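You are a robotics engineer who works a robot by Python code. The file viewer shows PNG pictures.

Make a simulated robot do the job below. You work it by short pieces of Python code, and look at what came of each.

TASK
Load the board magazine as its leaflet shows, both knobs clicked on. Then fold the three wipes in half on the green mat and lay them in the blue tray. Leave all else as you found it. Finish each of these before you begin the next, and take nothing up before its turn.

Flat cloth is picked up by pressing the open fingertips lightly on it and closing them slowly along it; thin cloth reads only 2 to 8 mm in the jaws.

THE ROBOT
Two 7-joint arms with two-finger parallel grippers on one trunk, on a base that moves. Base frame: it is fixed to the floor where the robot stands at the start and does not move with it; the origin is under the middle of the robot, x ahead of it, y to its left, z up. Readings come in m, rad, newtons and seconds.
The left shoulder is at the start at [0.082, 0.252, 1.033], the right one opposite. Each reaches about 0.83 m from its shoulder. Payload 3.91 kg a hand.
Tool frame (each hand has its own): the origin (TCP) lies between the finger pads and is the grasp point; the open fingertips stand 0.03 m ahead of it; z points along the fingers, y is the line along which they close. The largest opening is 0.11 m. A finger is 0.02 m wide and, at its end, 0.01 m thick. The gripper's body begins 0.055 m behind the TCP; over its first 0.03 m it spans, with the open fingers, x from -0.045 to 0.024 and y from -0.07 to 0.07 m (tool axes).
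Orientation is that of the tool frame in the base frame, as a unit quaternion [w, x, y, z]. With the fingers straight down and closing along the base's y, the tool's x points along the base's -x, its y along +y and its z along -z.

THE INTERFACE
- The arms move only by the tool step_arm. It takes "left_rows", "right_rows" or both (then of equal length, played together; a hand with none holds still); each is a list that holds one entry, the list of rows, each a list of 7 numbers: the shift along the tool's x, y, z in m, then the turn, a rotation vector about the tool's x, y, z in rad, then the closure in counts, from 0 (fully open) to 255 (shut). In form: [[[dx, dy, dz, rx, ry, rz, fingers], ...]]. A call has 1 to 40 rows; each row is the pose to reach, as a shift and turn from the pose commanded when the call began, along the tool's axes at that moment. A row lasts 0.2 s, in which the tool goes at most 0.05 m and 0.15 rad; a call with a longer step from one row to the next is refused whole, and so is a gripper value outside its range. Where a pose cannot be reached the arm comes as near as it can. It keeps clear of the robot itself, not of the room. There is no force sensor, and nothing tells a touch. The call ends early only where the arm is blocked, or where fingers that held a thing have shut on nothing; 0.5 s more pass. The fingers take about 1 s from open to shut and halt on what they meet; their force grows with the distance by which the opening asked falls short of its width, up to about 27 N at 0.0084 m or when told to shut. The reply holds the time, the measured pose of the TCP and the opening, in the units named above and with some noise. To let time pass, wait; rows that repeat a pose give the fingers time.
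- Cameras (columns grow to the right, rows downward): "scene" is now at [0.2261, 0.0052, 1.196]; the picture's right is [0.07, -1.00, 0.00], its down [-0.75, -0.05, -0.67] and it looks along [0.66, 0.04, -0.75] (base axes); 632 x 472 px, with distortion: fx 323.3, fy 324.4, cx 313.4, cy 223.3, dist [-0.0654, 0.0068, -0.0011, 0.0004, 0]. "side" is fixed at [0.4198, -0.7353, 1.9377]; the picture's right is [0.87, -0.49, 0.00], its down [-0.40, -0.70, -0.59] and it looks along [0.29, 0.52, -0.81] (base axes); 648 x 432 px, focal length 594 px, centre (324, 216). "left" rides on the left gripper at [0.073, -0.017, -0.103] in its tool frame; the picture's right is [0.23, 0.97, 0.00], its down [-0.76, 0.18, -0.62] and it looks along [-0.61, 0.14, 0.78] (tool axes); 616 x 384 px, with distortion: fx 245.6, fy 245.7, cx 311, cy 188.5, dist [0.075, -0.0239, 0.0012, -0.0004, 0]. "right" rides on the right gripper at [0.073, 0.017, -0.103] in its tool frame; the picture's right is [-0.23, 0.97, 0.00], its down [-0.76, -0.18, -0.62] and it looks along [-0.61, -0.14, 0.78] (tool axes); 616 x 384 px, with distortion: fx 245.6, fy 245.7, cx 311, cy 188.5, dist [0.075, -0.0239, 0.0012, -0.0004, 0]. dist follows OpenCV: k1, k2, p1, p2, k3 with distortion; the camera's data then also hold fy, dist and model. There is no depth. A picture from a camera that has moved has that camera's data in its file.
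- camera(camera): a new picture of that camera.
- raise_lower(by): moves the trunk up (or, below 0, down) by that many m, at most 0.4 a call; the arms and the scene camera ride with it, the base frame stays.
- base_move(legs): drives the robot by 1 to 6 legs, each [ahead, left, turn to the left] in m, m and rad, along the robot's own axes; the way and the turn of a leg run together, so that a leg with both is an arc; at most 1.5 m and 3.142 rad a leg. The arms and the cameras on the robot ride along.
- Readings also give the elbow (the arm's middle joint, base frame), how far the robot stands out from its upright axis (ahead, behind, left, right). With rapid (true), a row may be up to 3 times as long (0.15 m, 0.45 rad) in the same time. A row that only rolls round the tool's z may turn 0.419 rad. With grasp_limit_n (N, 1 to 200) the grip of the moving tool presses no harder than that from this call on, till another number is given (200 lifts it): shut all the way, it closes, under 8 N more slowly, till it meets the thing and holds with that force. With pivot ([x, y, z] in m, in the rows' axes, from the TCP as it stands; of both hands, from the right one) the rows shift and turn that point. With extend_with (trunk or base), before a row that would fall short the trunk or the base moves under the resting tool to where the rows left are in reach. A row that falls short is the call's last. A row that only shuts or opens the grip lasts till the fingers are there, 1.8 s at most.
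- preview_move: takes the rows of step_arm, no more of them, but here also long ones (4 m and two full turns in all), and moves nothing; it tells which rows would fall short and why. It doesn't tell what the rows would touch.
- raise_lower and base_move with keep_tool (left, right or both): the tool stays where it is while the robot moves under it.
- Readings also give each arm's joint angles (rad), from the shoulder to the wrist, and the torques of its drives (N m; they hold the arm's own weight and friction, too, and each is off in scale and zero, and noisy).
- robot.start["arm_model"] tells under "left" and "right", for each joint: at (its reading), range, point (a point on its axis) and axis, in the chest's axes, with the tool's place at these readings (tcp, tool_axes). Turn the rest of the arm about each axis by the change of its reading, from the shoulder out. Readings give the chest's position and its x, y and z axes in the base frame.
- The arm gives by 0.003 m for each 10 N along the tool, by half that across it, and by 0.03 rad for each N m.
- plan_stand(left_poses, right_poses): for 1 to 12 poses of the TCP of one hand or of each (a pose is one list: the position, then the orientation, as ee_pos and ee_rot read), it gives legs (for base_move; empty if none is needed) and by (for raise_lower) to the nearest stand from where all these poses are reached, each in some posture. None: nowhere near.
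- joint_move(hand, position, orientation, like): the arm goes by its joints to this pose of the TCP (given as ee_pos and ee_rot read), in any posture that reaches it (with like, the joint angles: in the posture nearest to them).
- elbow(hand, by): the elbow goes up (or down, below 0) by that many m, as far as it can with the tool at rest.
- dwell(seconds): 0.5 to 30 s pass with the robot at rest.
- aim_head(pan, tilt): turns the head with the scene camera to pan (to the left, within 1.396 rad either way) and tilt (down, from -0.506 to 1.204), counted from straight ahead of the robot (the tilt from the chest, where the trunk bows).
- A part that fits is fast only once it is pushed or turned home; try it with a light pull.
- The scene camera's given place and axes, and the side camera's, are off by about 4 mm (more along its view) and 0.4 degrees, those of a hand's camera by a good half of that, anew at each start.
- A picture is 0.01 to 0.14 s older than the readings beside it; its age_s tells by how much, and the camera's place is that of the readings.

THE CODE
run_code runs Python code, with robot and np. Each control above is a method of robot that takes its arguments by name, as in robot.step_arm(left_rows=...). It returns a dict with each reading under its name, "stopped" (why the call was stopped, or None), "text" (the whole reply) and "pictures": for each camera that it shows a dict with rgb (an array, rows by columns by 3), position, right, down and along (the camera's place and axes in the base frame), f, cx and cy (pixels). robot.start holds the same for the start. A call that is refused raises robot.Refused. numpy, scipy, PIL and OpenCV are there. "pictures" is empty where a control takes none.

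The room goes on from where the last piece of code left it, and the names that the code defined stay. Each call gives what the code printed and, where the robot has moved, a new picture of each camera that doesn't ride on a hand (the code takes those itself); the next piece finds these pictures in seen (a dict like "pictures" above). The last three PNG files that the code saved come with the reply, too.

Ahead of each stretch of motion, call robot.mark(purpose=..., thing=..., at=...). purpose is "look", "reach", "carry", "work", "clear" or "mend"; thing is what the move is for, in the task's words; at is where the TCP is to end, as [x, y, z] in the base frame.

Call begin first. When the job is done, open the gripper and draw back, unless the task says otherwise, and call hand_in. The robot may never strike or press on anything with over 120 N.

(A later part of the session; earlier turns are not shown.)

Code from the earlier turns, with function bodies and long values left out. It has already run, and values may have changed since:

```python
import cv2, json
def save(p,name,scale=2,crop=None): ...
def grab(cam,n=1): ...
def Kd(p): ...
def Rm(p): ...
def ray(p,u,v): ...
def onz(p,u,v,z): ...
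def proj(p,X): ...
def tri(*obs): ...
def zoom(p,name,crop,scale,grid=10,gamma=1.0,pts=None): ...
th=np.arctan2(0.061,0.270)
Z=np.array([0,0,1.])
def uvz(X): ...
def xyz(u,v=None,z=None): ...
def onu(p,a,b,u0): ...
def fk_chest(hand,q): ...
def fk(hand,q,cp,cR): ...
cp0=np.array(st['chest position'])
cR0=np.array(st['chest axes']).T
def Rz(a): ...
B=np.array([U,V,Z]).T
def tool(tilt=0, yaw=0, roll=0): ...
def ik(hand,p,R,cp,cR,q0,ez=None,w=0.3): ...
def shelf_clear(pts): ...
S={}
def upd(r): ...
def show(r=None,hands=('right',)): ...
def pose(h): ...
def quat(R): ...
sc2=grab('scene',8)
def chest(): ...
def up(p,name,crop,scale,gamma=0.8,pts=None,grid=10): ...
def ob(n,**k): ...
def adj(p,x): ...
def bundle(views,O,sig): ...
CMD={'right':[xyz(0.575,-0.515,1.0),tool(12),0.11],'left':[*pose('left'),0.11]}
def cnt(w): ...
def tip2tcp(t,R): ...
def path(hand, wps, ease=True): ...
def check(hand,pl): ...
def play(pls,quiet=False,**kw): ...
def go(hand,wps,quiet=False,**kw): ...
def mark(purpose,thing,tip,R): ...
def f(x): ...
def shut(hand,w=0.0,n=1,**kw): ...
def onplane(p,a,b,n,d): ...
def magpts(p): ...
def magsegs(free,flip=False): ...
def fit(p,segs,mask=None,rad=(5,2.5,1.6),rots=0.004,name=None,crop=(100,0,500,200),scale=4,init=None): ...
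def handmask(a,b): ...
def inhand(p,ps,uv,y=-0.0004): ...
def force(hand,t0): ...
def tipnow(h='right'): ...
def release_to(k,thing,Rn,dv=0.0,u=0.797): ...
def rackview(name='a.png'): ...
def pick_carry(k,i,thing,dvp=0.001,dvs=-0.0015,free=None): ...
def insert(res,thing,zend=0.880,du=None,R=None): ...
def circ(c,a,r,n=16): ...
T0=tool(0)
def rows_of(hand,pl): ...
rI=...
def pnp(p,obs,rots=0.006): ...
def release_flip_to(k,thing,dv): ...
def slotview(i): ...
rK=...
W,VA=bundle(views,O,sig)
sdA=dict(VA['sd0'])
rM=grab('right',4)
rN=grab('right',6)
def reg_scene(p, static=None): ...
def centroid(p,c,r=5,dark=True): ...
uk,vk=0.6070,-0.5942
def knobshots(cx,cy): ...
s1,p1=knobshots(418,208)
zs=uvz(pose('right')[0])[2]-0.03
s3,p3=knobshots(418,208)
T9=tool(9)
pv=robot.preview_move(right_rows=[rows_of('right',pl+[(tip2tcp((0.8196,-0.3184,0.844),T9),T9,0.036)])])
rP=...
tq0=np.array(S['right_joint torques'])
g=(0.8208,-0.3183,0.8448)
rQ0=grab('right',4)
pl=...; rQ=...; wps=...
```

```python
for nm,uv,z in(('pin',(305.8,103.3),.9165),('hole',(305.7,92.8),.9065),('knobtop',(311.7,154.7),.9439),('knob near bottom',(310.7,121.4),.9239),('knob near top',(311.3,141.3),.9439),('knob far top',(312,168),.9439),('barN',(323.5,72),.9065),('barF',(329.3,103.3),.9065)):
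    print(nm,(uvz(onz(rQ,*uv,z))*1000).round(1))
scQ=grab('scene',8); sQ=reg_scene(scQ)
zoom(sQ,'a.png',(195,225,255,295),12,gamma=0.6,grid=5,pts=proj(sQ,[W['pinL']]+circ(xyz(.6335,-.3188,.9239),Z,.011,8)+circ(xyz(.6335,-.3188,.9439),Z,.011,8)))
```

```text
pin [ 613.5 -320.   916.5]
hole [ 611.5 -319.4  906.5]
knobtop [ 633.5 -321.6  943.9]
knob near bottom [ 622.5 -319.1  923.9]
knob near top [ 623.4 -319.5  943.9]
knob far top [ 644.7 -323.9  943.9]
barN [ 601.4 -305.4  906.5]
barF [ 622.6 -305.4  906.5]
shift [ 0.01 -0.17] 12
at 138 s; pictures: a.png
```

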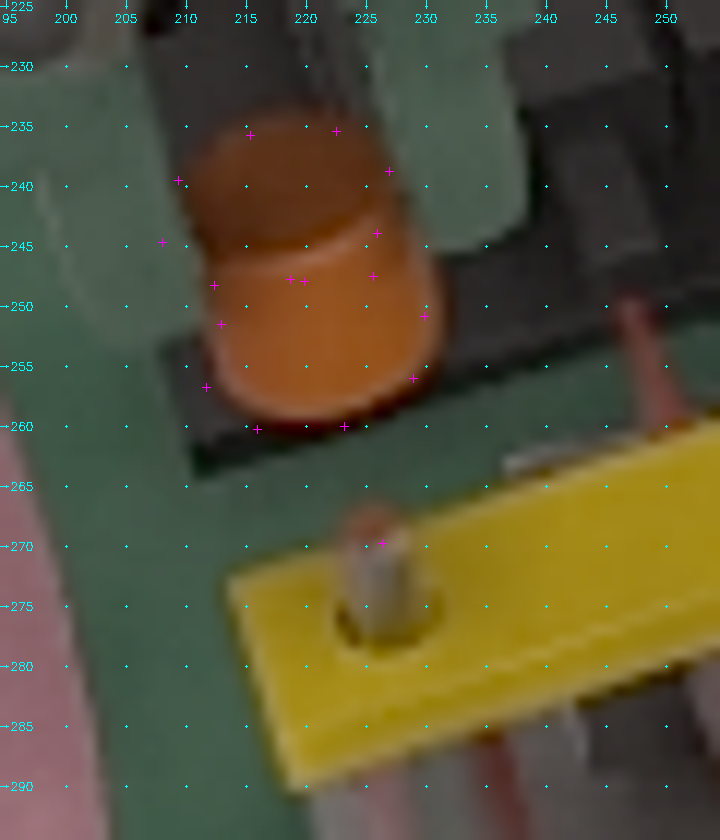

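```python
uk,vk=0.6077,-0.3192
mark('carry','left knob',(uk,vk,0.9275),T9)
r=go('right',[((uk,vk,0.9425),None,None,0.06),((uk,vk,0.939),None,None,0.02)],quiet=True); tq0=np.array(S['right_joint torques']); show()
r=go('right',[((uk,vk,0.9275),None,None,0.015)]); print(force('right',tq0))
z1=uvz(pose('right')[0]+.03*pose('right')[1][:,2])[2]
if z1<0.930:
    mark('work','left knob',(uk,vk,0.927),T9)
    r=go('right',[((uk,vk,0.9178),None,None,0.015)]); print(force('right',tq0))
s2,p2=knobshots(226,272)
```

```text
t 139.1 stopped None
right tcp [ 0.6026 -0.3192  0.9678] tip [ 0.6073 -0.3192  0.9382] w 0.0193 elbow [ 0.516 -0.616  1.091] q [2.332, 0.365, -1.395, 1.812, -1.517, 1.74, -1.693] tq [15.53, 0.83, 8.57, -1.37, -0.24, -0.09, 0.03]
t 140.1 stopped None
right tcp [ 0.6024 -0.3193  0.9581] tip [ 0.6072 -0.3192  0.9285] w 0.0193 elbow [ 0.516 -0.617  1.086] q [2.314, 0.368, -1.405, 1.822, -1.534, 1.728, -1.688] tq [14.04, 0.81, 7.23, -0.84, -0.19, -0.18, 0.11]
 dev mm [-0.6 -0.1  1. ] deg [ 0.14 -0.13 -0.05]
[0.5 0.2 3.7]
t 141.1 stopped None
right tcp [ 0.6023 -0.3197  0.9568] tip [ 0.6073 -0.3195  0.9272] w 0.0193 elbow [ 0.517 -0.618  1.085] q [2.311, 0.37, -1.405, 1.831, -1.546, 1.723, -1.682] tq [7.4, -0.44, 1.51, 0.19, 0.55, -0.36, 0.1]
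 dev mm [-0.7 -0.5  9.4] deg [ 0.32 -0.62 -0.03]
[ 1.  -1.1 20.4]
at 141 s; pictures: scene, side, a.png, b.png
```

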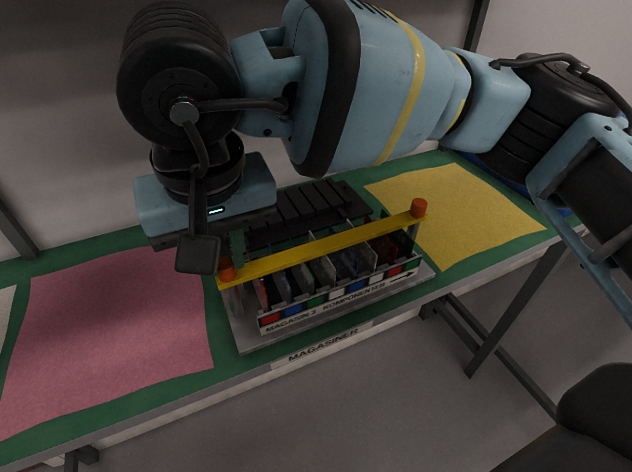

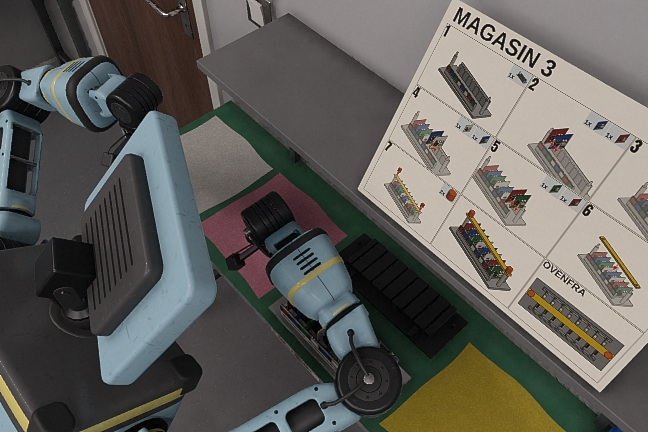

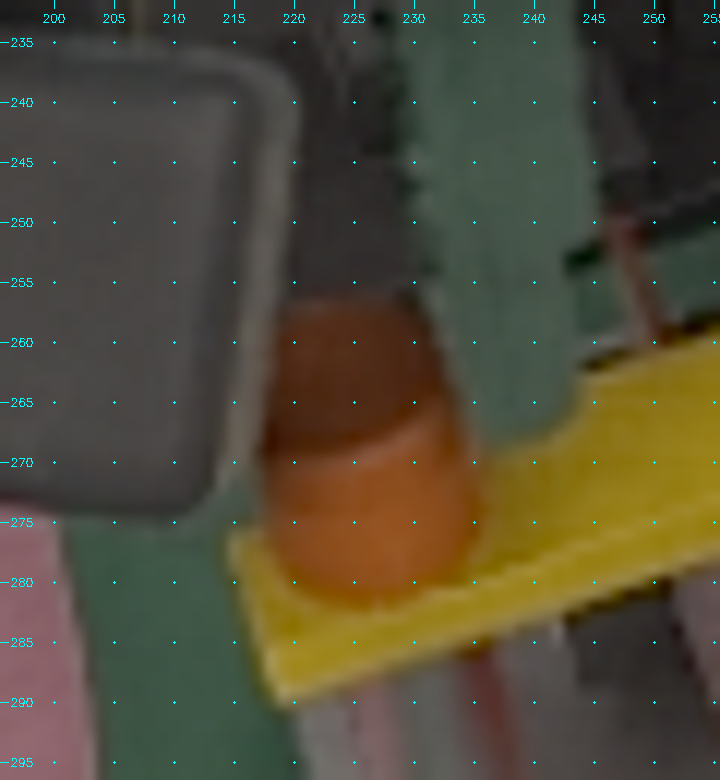

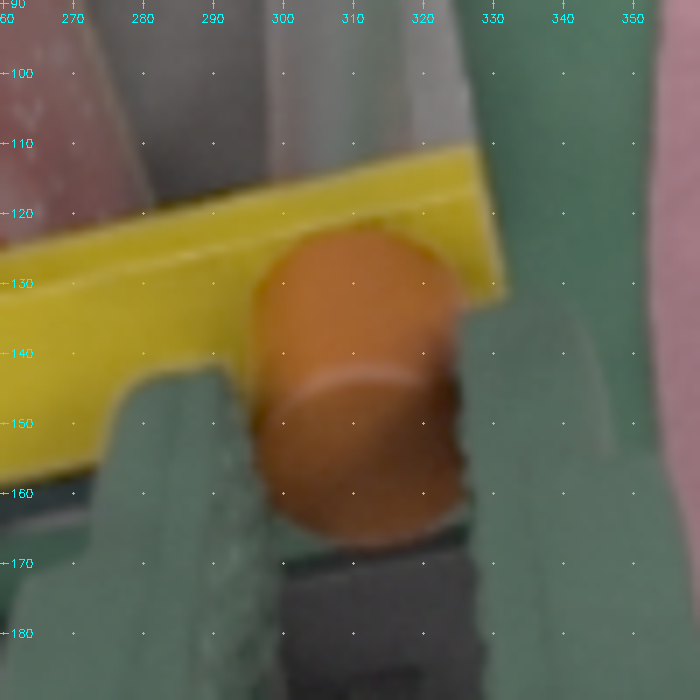

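```python
r=go('right',[((uk,vk,0.9272+0.0034),None,None,0.02)]); print(force('right',tq0))
s3,p3=knobshots(226,272)
```

```text
t 142.3 stopped None
right tcp [ 0.6027 -0.3197  0.957 ] tip [ 0.6073 -0.3196  0.9274] w 0.0193 elbow [ 0.517 -0.618  1.085] q [2.313, 0.368, -1.403, 1.824, -1.534, 1.73, -1.688] tq [18.89, 0.45, 11.29, -1.74, -0.44, 0.19, 0.0]
 dev mm [-0.3 -0.5 -3.2] deg [ 0.18  0.21 -0.05]
[ 0.6 -0.5 -8.2]
at 142 s; pictures: scene, side, a.png, b.png
```

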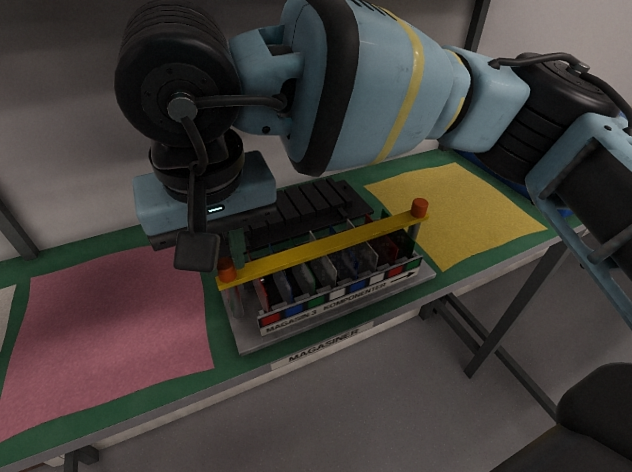

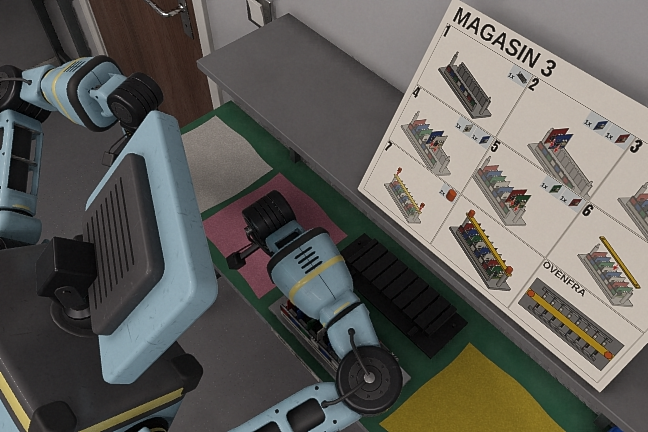

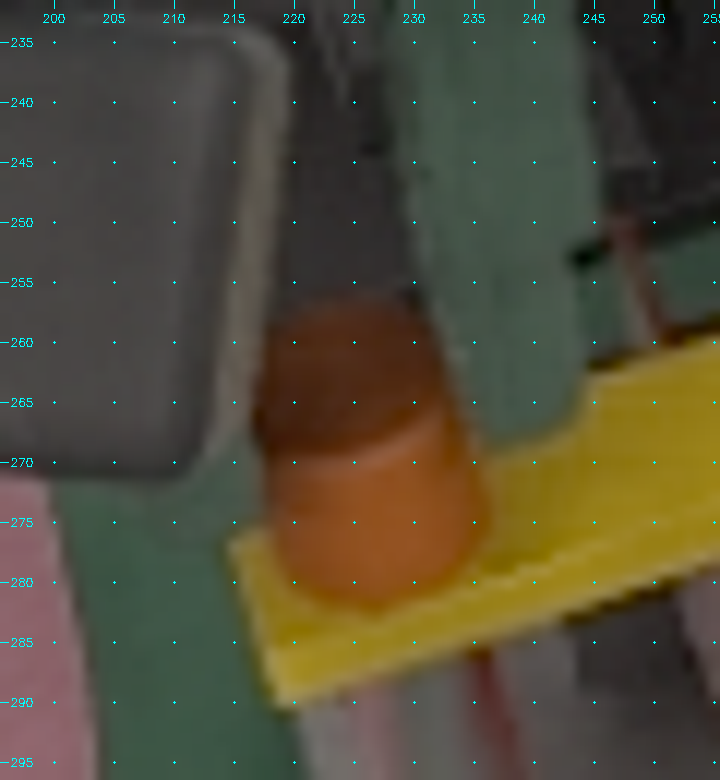

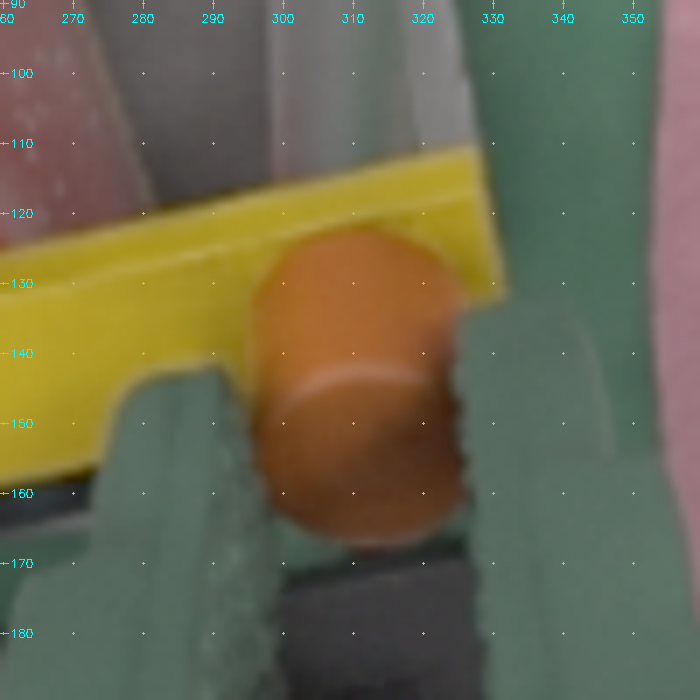

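```python
mark('clear','left knob',(0.56,-0.50,0.97),T9)
play({'right':[(tip2tcp((uk-0.0003,vk,0.9285),T9),T9,0.022),(tip2tcp((uk-0.0003,vk,0.9285),T9),T9,0.036)]},quiet=True)
r=go('right',[((uk,vk,0.946),None,None,0.07),((0.59,-0.35,0.962),None,None,0.15),((0.56,-0.50,0.97),tool(6),0.05,0.2)])
scR=grab('scene',8); sR=reg_scene(scR); sdR=grab('side',6); sdA['rgb']=sdR['rgb']
zoom(scR,'a.png',(195,175,455,365),5,gamma=0.6,grid=0)
zoom(sc2,'b.png',(350,100,632,290),5,gamma=0.7,grid=10)
for z in(0.1,0.2): print('base',uvz(onz(rN,198,38,z)).round(3),uvz(onz(rN,186,8,z)).round(3),uvz(onz(rN,168,58,z)).round(3), 'side',onz(VA['sd0'],100,417,z).round(3))
```

```text
t 145.1 stopped None
right tcp [ 0.5558 -0.5002  0.9996] tip [ 0.5591 -0.5002  0.9698] w 0.0499 elbow [ 0.417 -0.77   1.096] q [2.416, 0.911, -1.353, 2.101, -1.321, 1.808, -1.92] tq [12.27, -1.58, 7.51, -1.99, -0.21, 0.06, 0.09]
 dev mm [-1.  -0.2 -0.2] deg [-0.02 -0.23  0.27]
shift [-0.03 -0.28] 11
base [ 0.23  -0.426  0.1  ] [ 0.236 -0.348  0.1  ] [ 0.1   -0.457  0.1  ] side [0.114 0.107 0.1  ]
base [ 0.271 -0.422  0.2  ] [ 0.276 -0.352  0.2  ] [ 0.154 -0.45   0.2  ] side [0.131 0.061 0.2  ]
at 145 s; pictures: scene, side, a.png, b.png
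```

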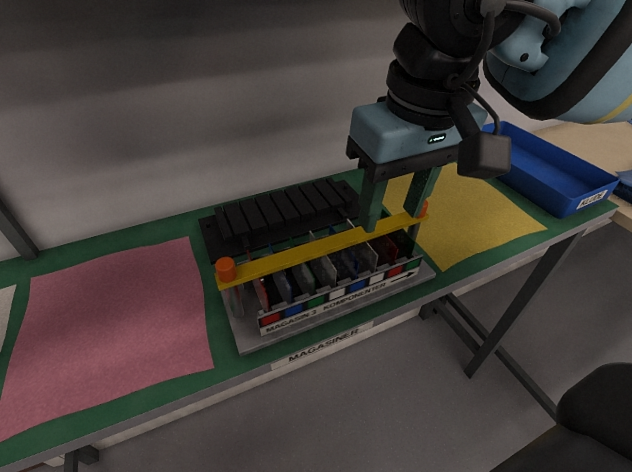

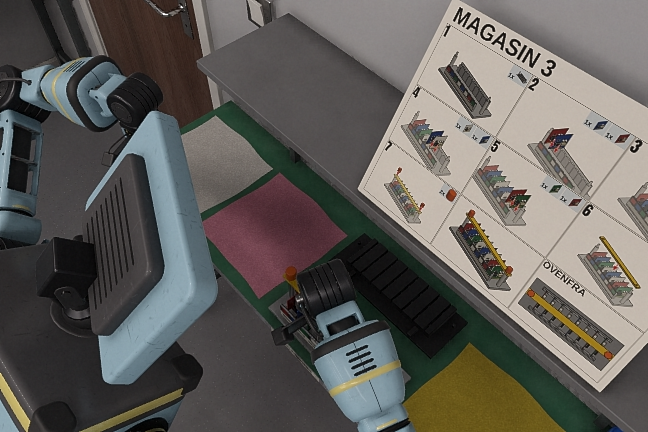

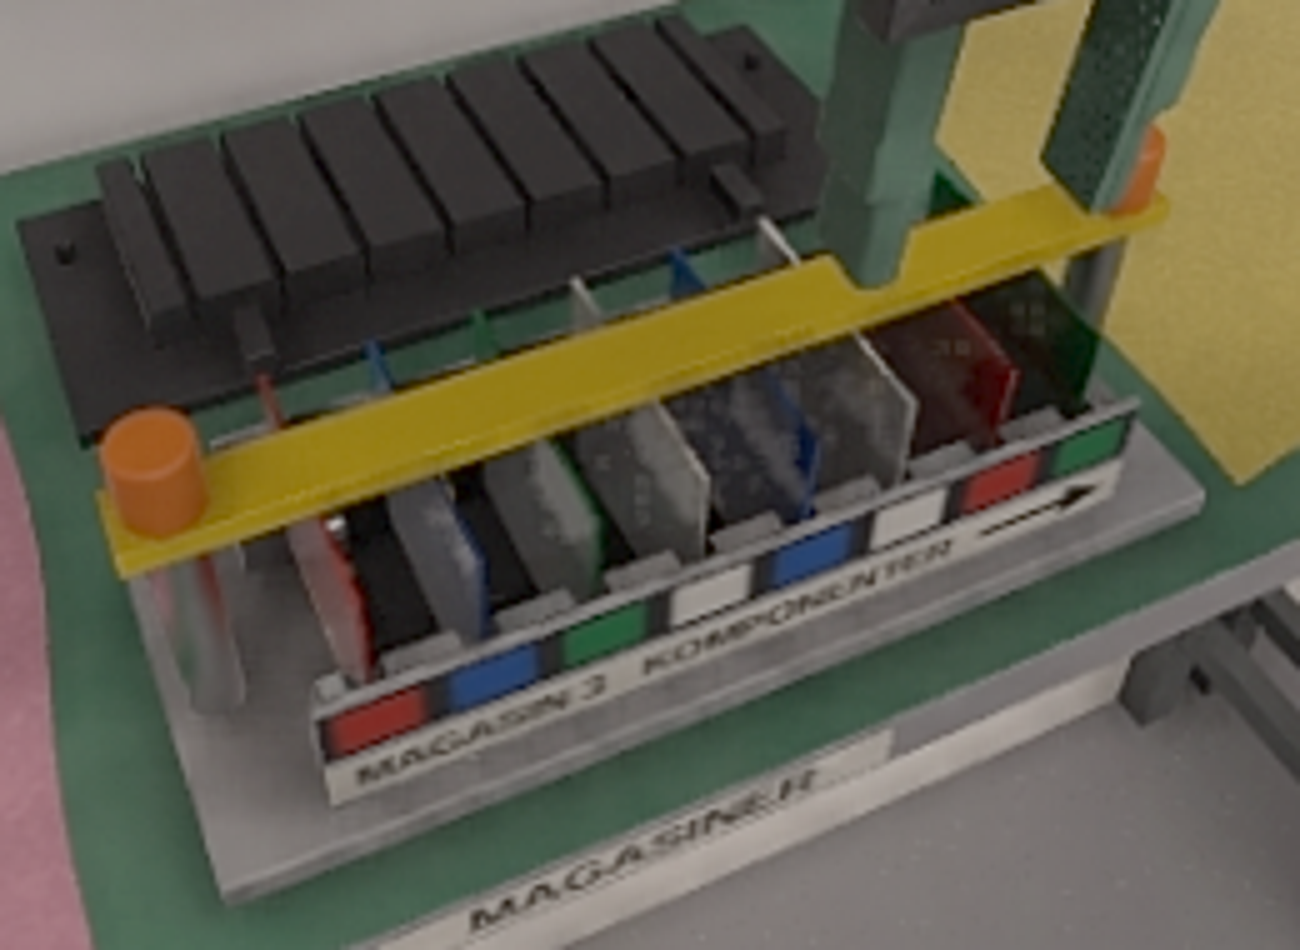

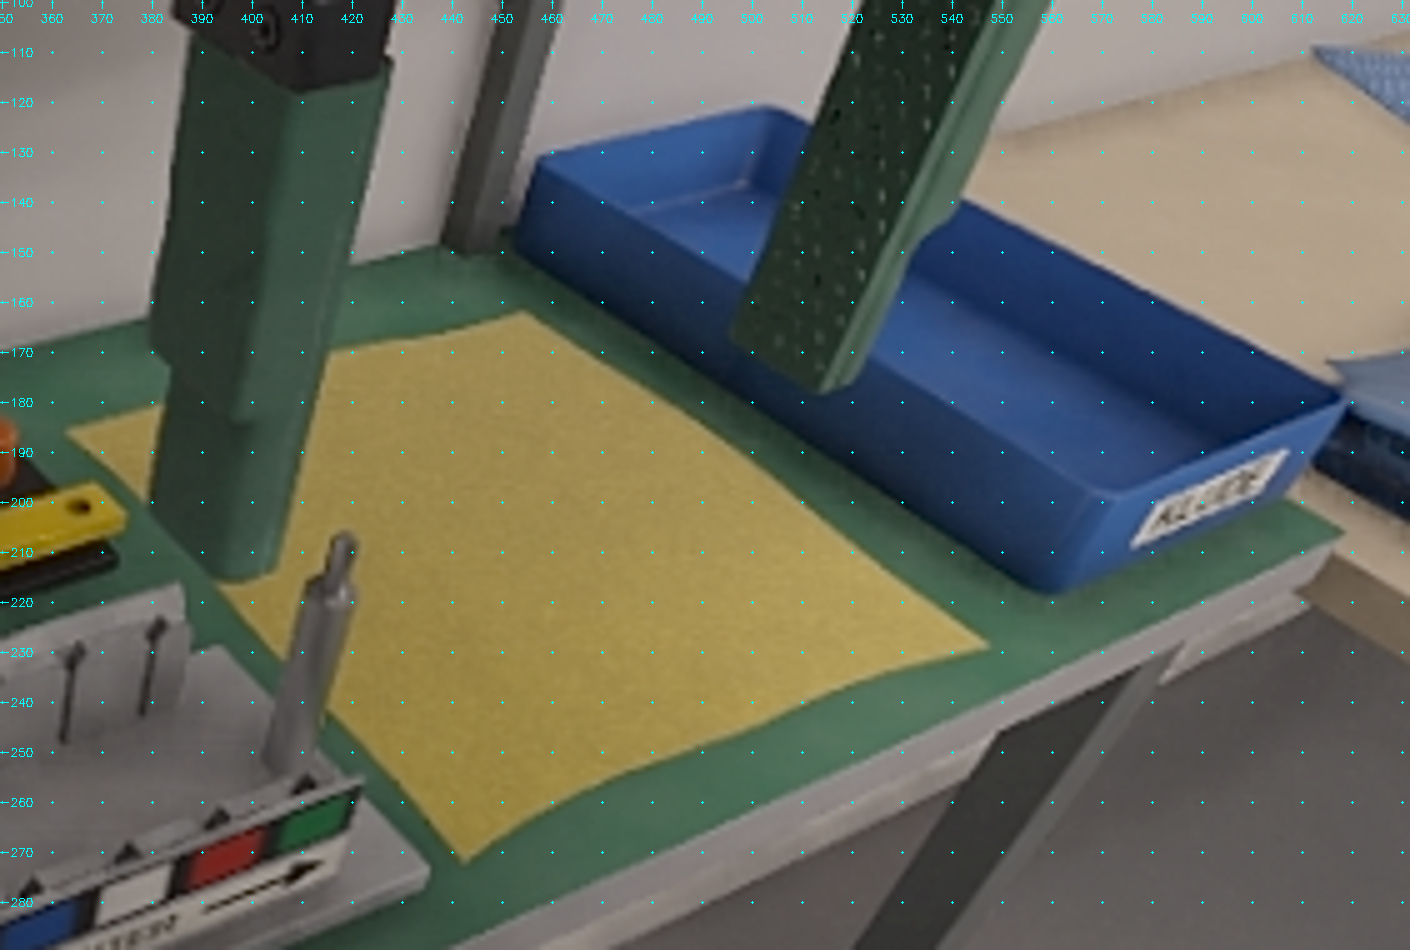

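```python
s2_=VA['sc2']; ZM=0.8155
for nm,uv in dict(yFL=(442.5,272.3),yBL=(362.5,185.7),yBR=(454.7,161.7),yFR=(547.7,229),trayNL=(559,219),trayFL=(452,149),matFR=(618.5,206.3),postL=(438,149),postR=(445,151)).items(): print(nm,uvz(onz(s2_,*uv,ZM)).round(3))
for z in(.855,.86,.865):
    print(z,[uvz(onz(s2_,*uv,z)).round(3) for uv in((572,199.5),(457,131),(503,120),(619,179))])
print('table',[uvz(onz(VA['sc1'],*uv,z)).round(3) for uv in((569,284),(589,186)) for z in(.78,.8,.82)])
print('table2',[uvz(onz(s2_,*uv,z)).round(3) for uv in((618,206),(632,213)) for z in(.78,.8)])
for nm,uv in {'whFL':(132,162),'whBL':(216,115),'whBR':(273,169),'whFR':(187,222),'pkFL':(195,226),'pkBL':(280,173),'pkBR':(347,235),'pkFR':(259,297.5),'postL':(295,162)}.items(): print(nm,uvz(onz(VA['sd0'],*uv,ZM+.001)).round(3))
def seg_dist(a0,a1,b0,b1):
    s=np.linspace(0,1,15); A=a0+np.outer(s,a1-a0); Bq=b0+np.outer(s,b1-b0)
    return np.linalg.norm(A[:,None]-Bq[None],axis=2).min()
def arms_gap(pl,pr,tl,tr):
    L=[(pl[1],pl[3],.06),(pl[3],pl[5],.06),(pl[5],tl,.05)]; R=[(pr[1],pr[3],.06),(pr[3],pr[5],.06),(pr[5],tr,.05)]
    return min(seg_dist(a,b,c,d)-r1-r2 for a,b,r1 in L for c,d,r2 in R)
def test(u0,v0,hd,cases):
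    Rb=B@Rz(np.radians(hd)); cp=xyz(u0,v0,0)+Rb@cp0; cR=Rb@cR0
    ql=np.array(S['left_joint angles']); qr=np.array(S['right_joint angles'])
    for nm,v,z,tl,tr in cases:
        Rl=tool(tl); Rr=tool(tr); pl_=tip2tcp((0.58,v,z),Rl); pr_=tip2tcp((0.785,v,z),Rr)
        ql,el,PL=ik('left',pl_,Rl,cp,cR,ql,1.07); qr,er,PR=ik('right',pr_,Rr,cp,cR,qr,1.05)
        print(nm,'L',ql.round(2),round(el,3),'R',qr.round(2),round(er,3),'gap',round(arms_gap(PL,PR,pl_,pr_),3),'shelf',round(shelf_clear(PR),3),round(shelf_clear(PL),3),uvz(PR[3]).round(2))
test(0.16,-0.66,0,[('pick',-0.855,.823,0,0),('top',-0.75,.91,5,5),('place',-0.66,.835,10,5),('tray',-1.0,.83,10,10),('trayhi',-1.04,.99,15,15)])
test(0.16,-0.70,-10,[('pick',-0.855,.823,0,0),('top',-0.75,.91,5,5),('place',-0.66,.835,10,5),('tray',-1.0,.83,10,10),('trayhi',-1.04,.99,15,15)])
```

```text
yFL [ 0.559 -0.628  0.816]
yBL [ 0.814 -0.636  0.816]
yBR [ 0.808 -0.886  0.816]
yFR [ 0.554 -0.877  0.816]
trayNL [ 0.563 -0.924  0.816]
trayFL [ 0.858 -0.925  0.816]
matFR [ 0.534 -1.083  0.816]
postL [ 0.872 -0.892  0.816]
postR [ 0.857 -0.901  0.816]
0.855 [array([ 0.567, -0.938,  0.855]), array([ 0.871, -0.94 ,  0.855]), array([ 0.873, -1.107,  0.855]), array([ 0.568, -1.105,  0.855])]
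0.86 [array([ 0.564, -0.929,  0.86 ]), array([ 0.864, -0.931,  0.86 ]), array([ 0.866, -1.095,  0.86 ]), array([ 0.565, -1.094,  0.86 ])]
0.865 [array([ 0.561, -0.92 ,  0.865]), array([ 0.856, -0.921,  0.865]), array([ 0.858, -1.084,  0.865]), array([ 0.562, -1.082,  0.865])]
table [array([ 0.175, -1.144,  0.78 ]), array([ 0.177, -1.099,  0.8  ]), array([ 0.179, -1.054,  0.82 ]), array([ 0.17 , -2.721,  0.78 ]), array([ 0.172, -2.607,  0.8  ]), array([ 0.174, -2.493,  0.82 ])]
table2 [array([ 0.552, -1.154,  0.78 ]), array([ 0.542, -1.114,  0.8  ]), array([ 0.523, -1.158,  0.78 ]), array([ 0.514, -1.118,  0.8  ])]
whFL [0.564 0.244 0.816]
whBL [0.819 0.238 0.816]
whBR [ 0.811 -0.012  0.816]
whFR [ 0.56  -0.003  0.816]
pkFL [ 0.567 -0.025  0.816]
pkBL [ 0.816 -0.034  0.816]
pkBR [ 0.81  -0.28   0.816]
pkFR [ 0.56  -0.27   0.816]
postL [ 0.867 -0.031  0.816]
pick L [ 2.3  -0.35 -1.69  1.21  1.75 -1.47  1.54] 0.0 R [ 2.23  0.51 -1.65  1.3  -1.51  1.54 -2.36] 0.0 gap 0.01 shelf 0.115 0.113 [ 0.55 -1.05  1.05]
top L [ 2.26 -0.03 -1.38  1.66  1.6  -1.76  1.69] 0.0 R [ 2.19  0.28 -1.31  1.23 -1.71  1.78 -2.21] 0.0 gap 0.038 shelf 0.04 0.072 [ 0.57 -0.97  1.05]
place L [ 2.28  0.25 -1.62  2.02  1.49 -1.54  1.77] 0.0 R [ 2.22  0.06 -1.59  1.07 -1.59  1.53 -2.14] 0.0 gap 0.056 shelf 0.109 0.1 [ 0.58 -0.9   1.05]
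tray L [ 2.18 -0.4  -1.57  1.25  1.38 -1.28  1.65] 0.068 R [ 2.25  0.88 -1.66  1.48 -1.62  1.41 -2.53] 0.0 gap 0.067 shelf 0.13 0.144 [ 0.48 -1.15  1.05]
trayhi L [ 2.66 -0.4  -1.57  1.2   1.77 -1.16  1.61] 0.092 R [ 2.18  0.85 -1.05  1.39 -1.8   1.86 -2.68] 0.0 gap -0.002 shelf 0.043 0.082 [ 0.48 -1.15  1.05]
pick L [ 2.28  0.01 -1.67  1.6   1.69 -1.47  1.75] 0.0 R [ 2.22  0.09 -1.66  0.94 -1.48  1.54 -2.48] 0.0 gap -0.009 shelf 0.114 0.087 [ 0.53 -1.02  1.05]
top L [ 2.26  0.3  -1.37  1.96  1.66 -1.77  1.84] 0.0 R [ 2.18 -0.18 -1.18  0.78 -1.9   1.79 -2.4 ] 0.0 gap 0.012 shelf 0.04 0.072 [ 0.53 -0.93  1.05]
place L [ 2.3   0.6  -1.64  2.28  1.49 -1.55  1.86] 0.0 R [ 2.2  -0.4  -1.57  0.54 -1.6   1.5  -2.38] 0.006 gap 0.019 shelf 0.113 0.089 [ 0.51 -0.86  1.05]
tray L [ 2.2  -0.4  -1.57  1.11  1.43 -1.54  1.68] 0.01 R [ 2.23  0.5  -1.64  1.27 -1.61  1.41 -2.54] 0.0 gap -0.006 shelf 0.13 0.132 [ 0.48 -1.15  1.05]
trayhi L [ 2.63 -0.4  -1.57  1.05  1.76 -1.48  1.62] 0.035 R [ 2.17  0.46 -0.99  1.19 -1.93  1.87 -2.7 ] 0.0 gap -0.019 shelf 0.043 0.072 [ 0.48 -1.14  1.05]
at 145 s; pictures: none, as the robot has not moved
```

```python
zoom(rN,'a.png',(0,0,308,300),4,gamma=0.8,grid=20)
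zoom(rI,'b.png',(100,130,616,260),3,gamma=0.8,grid=20)
print(uvz(rN['position']),uvz(rI['position']))
for nm,lp,rp in(('tray LR',[(0.58,-0.95,.83),(0.58,-1.04,.99)],[(0.785,-0.95,.83),(0.785,-1.04,.99)]),):
    f=lambda L:[[*tip2tcp(t,tool(10)).tolist(),*quat(tool(10))] for t in L]
    print(robot.plan_stand(left_poses=f(lp),right_poses=f(rp))['text'])
    print(robot.plan_stand(left_poses=f(rp),right_poses=f(lp))['text'])
```

```text
[ 0.62586481 -0.38898577  1.0657    ] [ 0.68433883 -0.4904666   1.0637    ]
legs: [[0.225, -0.525, 0.0], [0.0, 0.0, -0.524]]
by: 0.1
legs: [[0.225, -0.525, 0.0], [0.0, 0.0, -0.524]]
by: 0.0
at 145 s; pictures: scene, side, a.png, b.png
```

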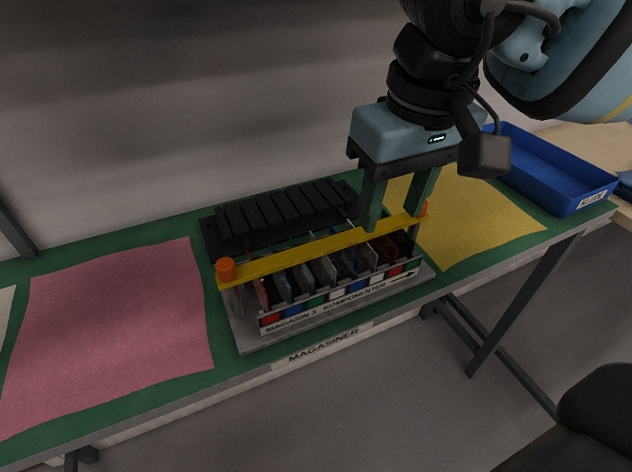

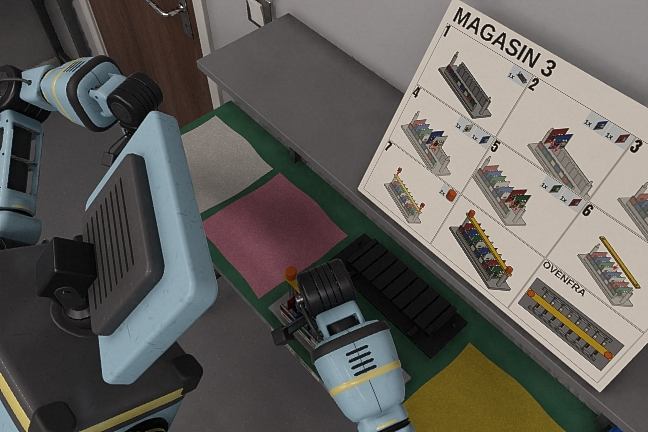

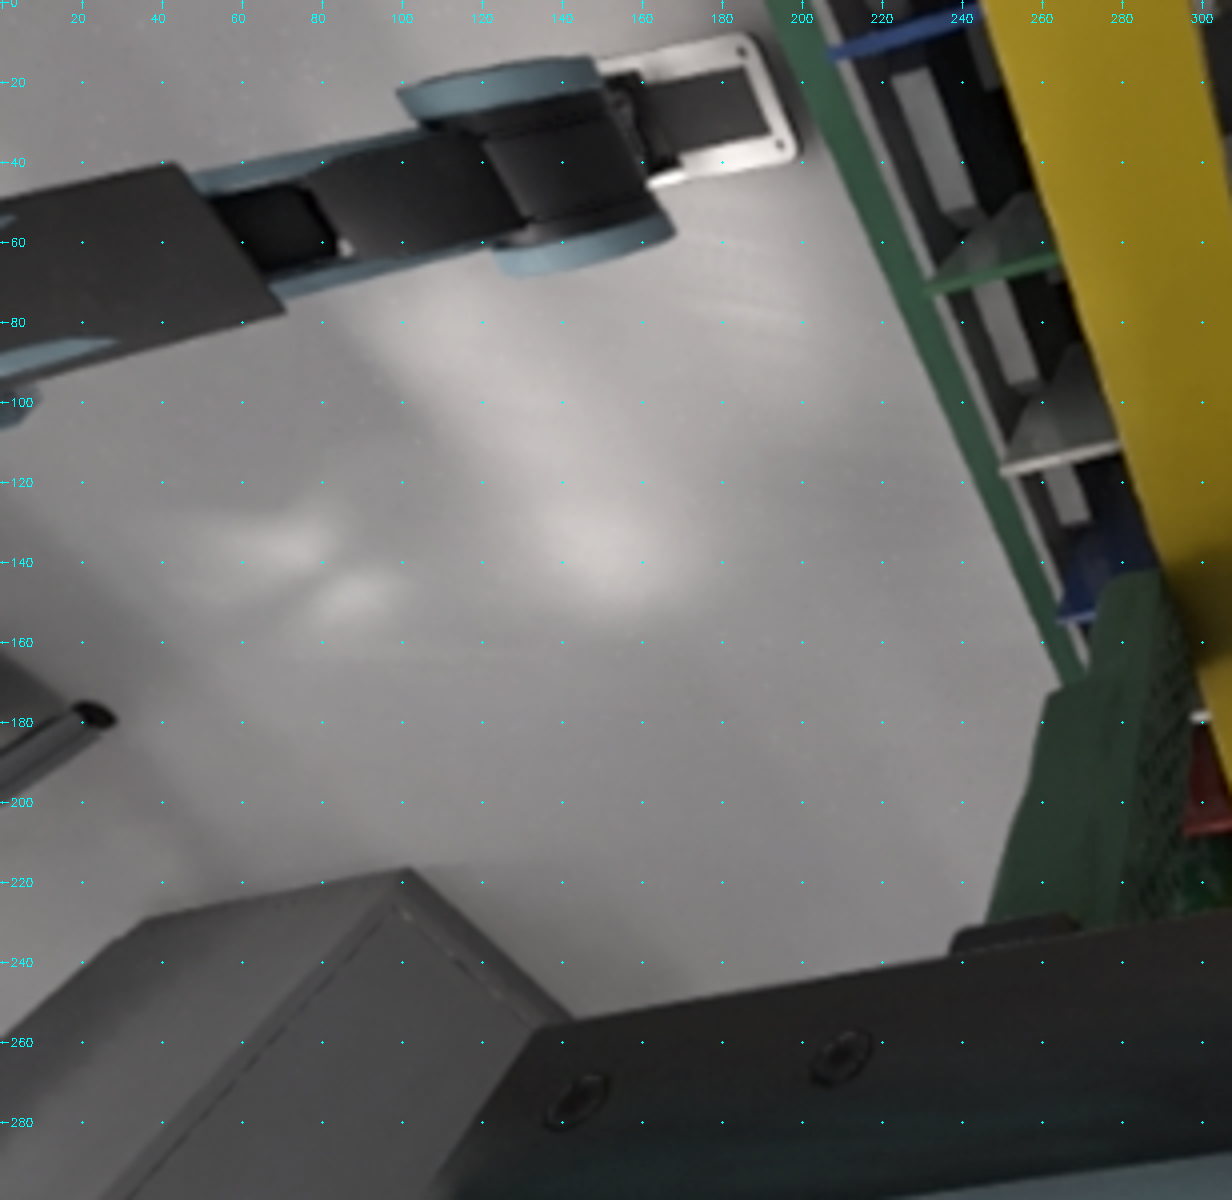

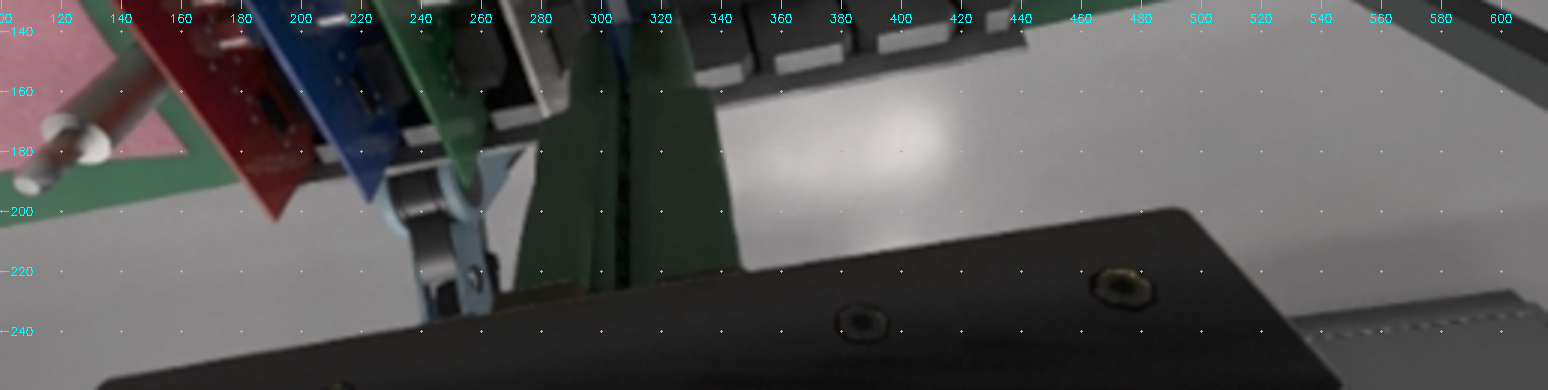

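```python
for nm,uv in(('box corner',(101,216)),('box left',(35,229)),('box2',(143,254)),('foot',(22,178))): print(nm,uvz(onz(rN,*uv,0)).round(2))
for uv in((601,227),(530,236)): print('I',uvz(onz(rI,*uv,0)).round(2))
print('knee',[uvz(onz(rN,168,58,z)).round(2) for z in(.3,.4,.5)],'hip',[uvz(onz(rN,71,77,z)).round(2) for z in(.6,.7,.8)])
save(rM,'a.png',2); save(rK,'b.png',2); save(rN,'c.png',2)
```

```text
box corner [-0.81 -1.12  0.  ]
box left [-1.25 -1.12  0.  ]
box2 [-0.81 -1.49  0.  ]
foot [-0.99 -0.8   0.  ]
I [-0.81 -1.89  0.  ]
I [-0.81 -1.53  0.  ]
knee [array([ 0.21, -0.44,  0.3 ]), array([ 0.26, -0.44,  0.4 ]), array([ 0.32, -0.43,  0.5 ])] hip [array([ 0.2 , -0.41,  0.6 ]), array([ 0.29, -0.41,  0.7 ]), array([ 0.38, -0.4 ,  0.8 ])]
at 145 s; pictures: a.png, b.png, c.png
```

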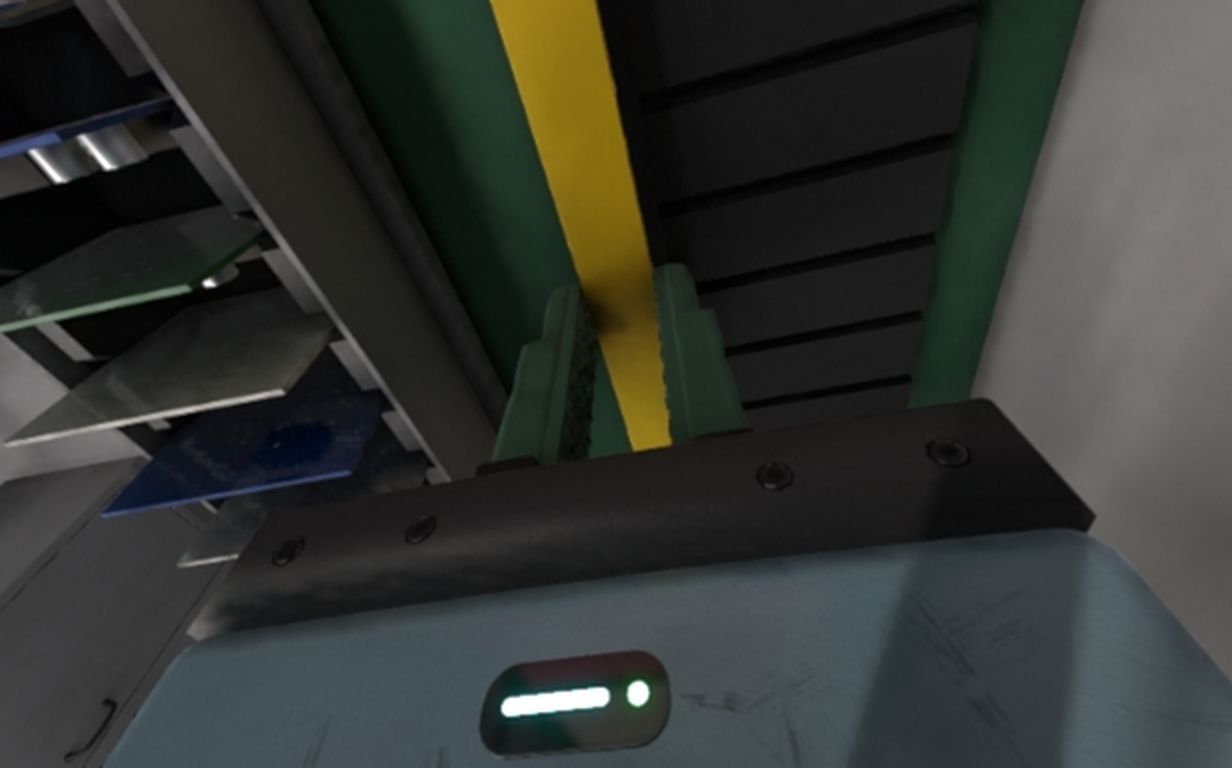

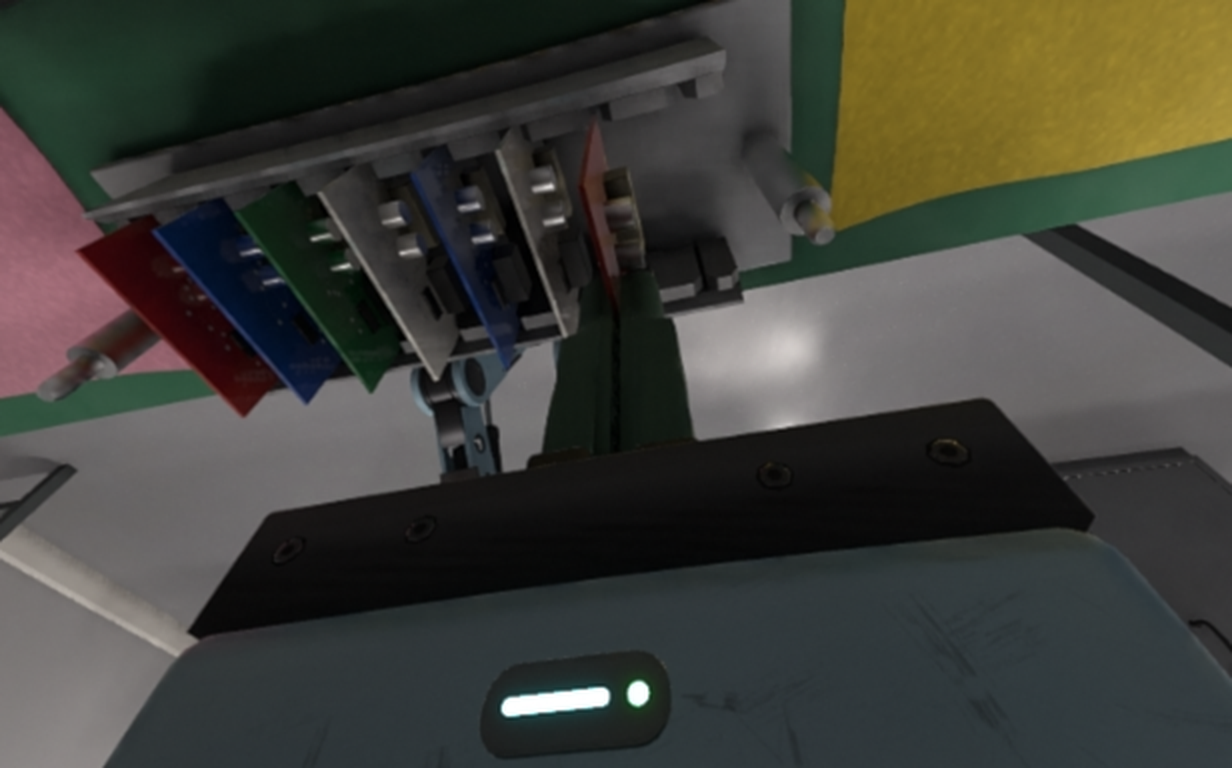

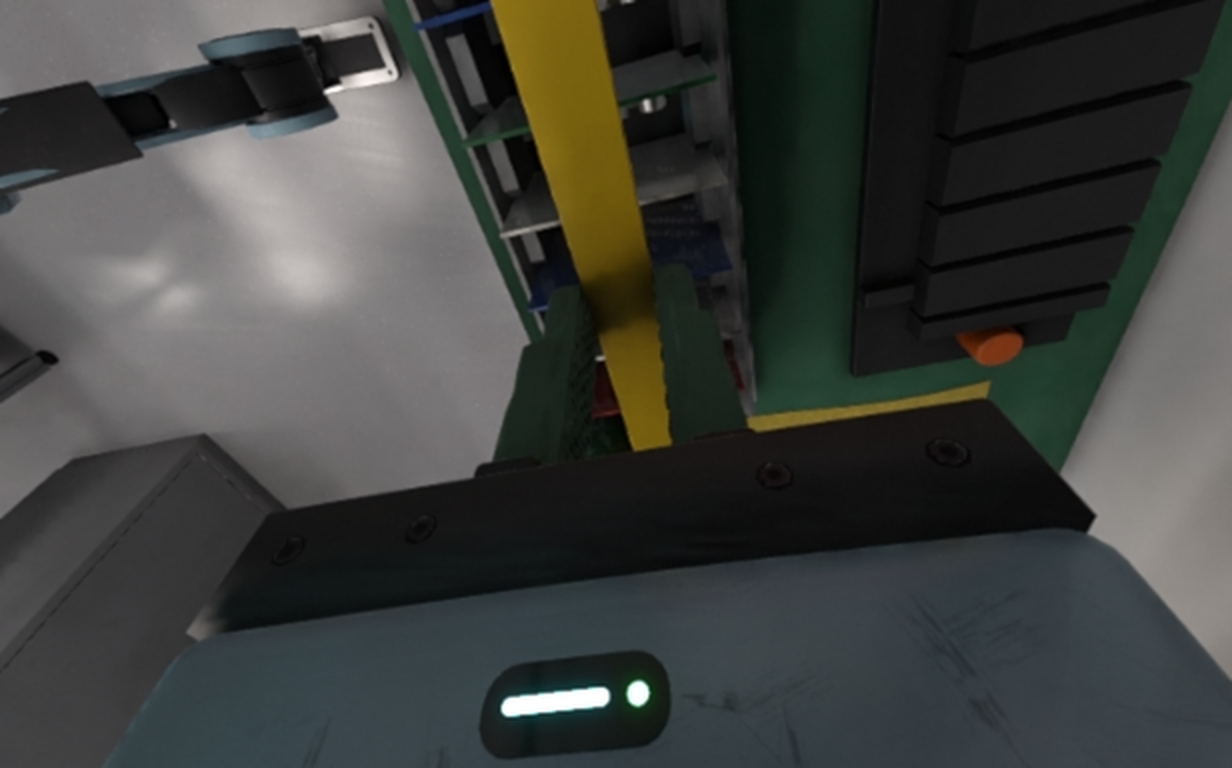

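```python
def base_to(u0,v0,hd=0.0):
    x,y,h=S['robot x, y, heading']; d=Rz(-h)@(xyz(u0,v0,0)-np.array([x,y,0])); a=th+np.radians(hd)-h
    v=d[:2] if abs(a)<1e-4 else Rz(-a/2)[:2,:2]@d[:2]*(a/2)/np.sin(a/2)
    return [float(v[0]),float(v[1]),float(a)]
def drive(legs):
    x,y,h=S['robot x, y, heading']
    r=robot.base_move(legs=legs); upd(r)
    x2,y2,h2=S['robot x, y, heading']; Rr=Rz(h2-h)
    for k in CMD:
        CMD[k][0]=Rr@(CMD[k][0]-np.array([x,y,0]))+np.array([x2,y2,0]); CMD[k][1]=Rr@CMD[k][1]
    print('stopped',r['stopped'],'base',uvz([x2,y2,0]).round(3),round(np.degrees(h2-th),2))
    for k in CMD: print(k,'dev',(uvz(pose(k)[0]-CMD[k][0])*1000).round(1),tipnow(k).round(3))
    return r
mark('reach','yellow wipe',(0.58,-0.93,0.97),tool(6))
r=drive([base_to(0.14,-0.70)])
upd(robot.aim_head(pan=-0.17,tilt=0.78))
scY=grab('scene',8); lY=grab('left',6); rY=grab('right',6)
save(scY,'a.png',2.5); save(rY,'b.png',2); save(lY,'c.png',2)
```

```text
stopped None base [ 0.142 -0.688  0.   ] 0.45
right dev [-2.5 -0.2 -0.4] [ 0.585 -0.911  0.97 ]
left dev [-0.9 -0.   0.2] [ 0.54  -0.452  1.03 ]
at 150 s; pictures: scene, side, a.png, b.png, c.png
```

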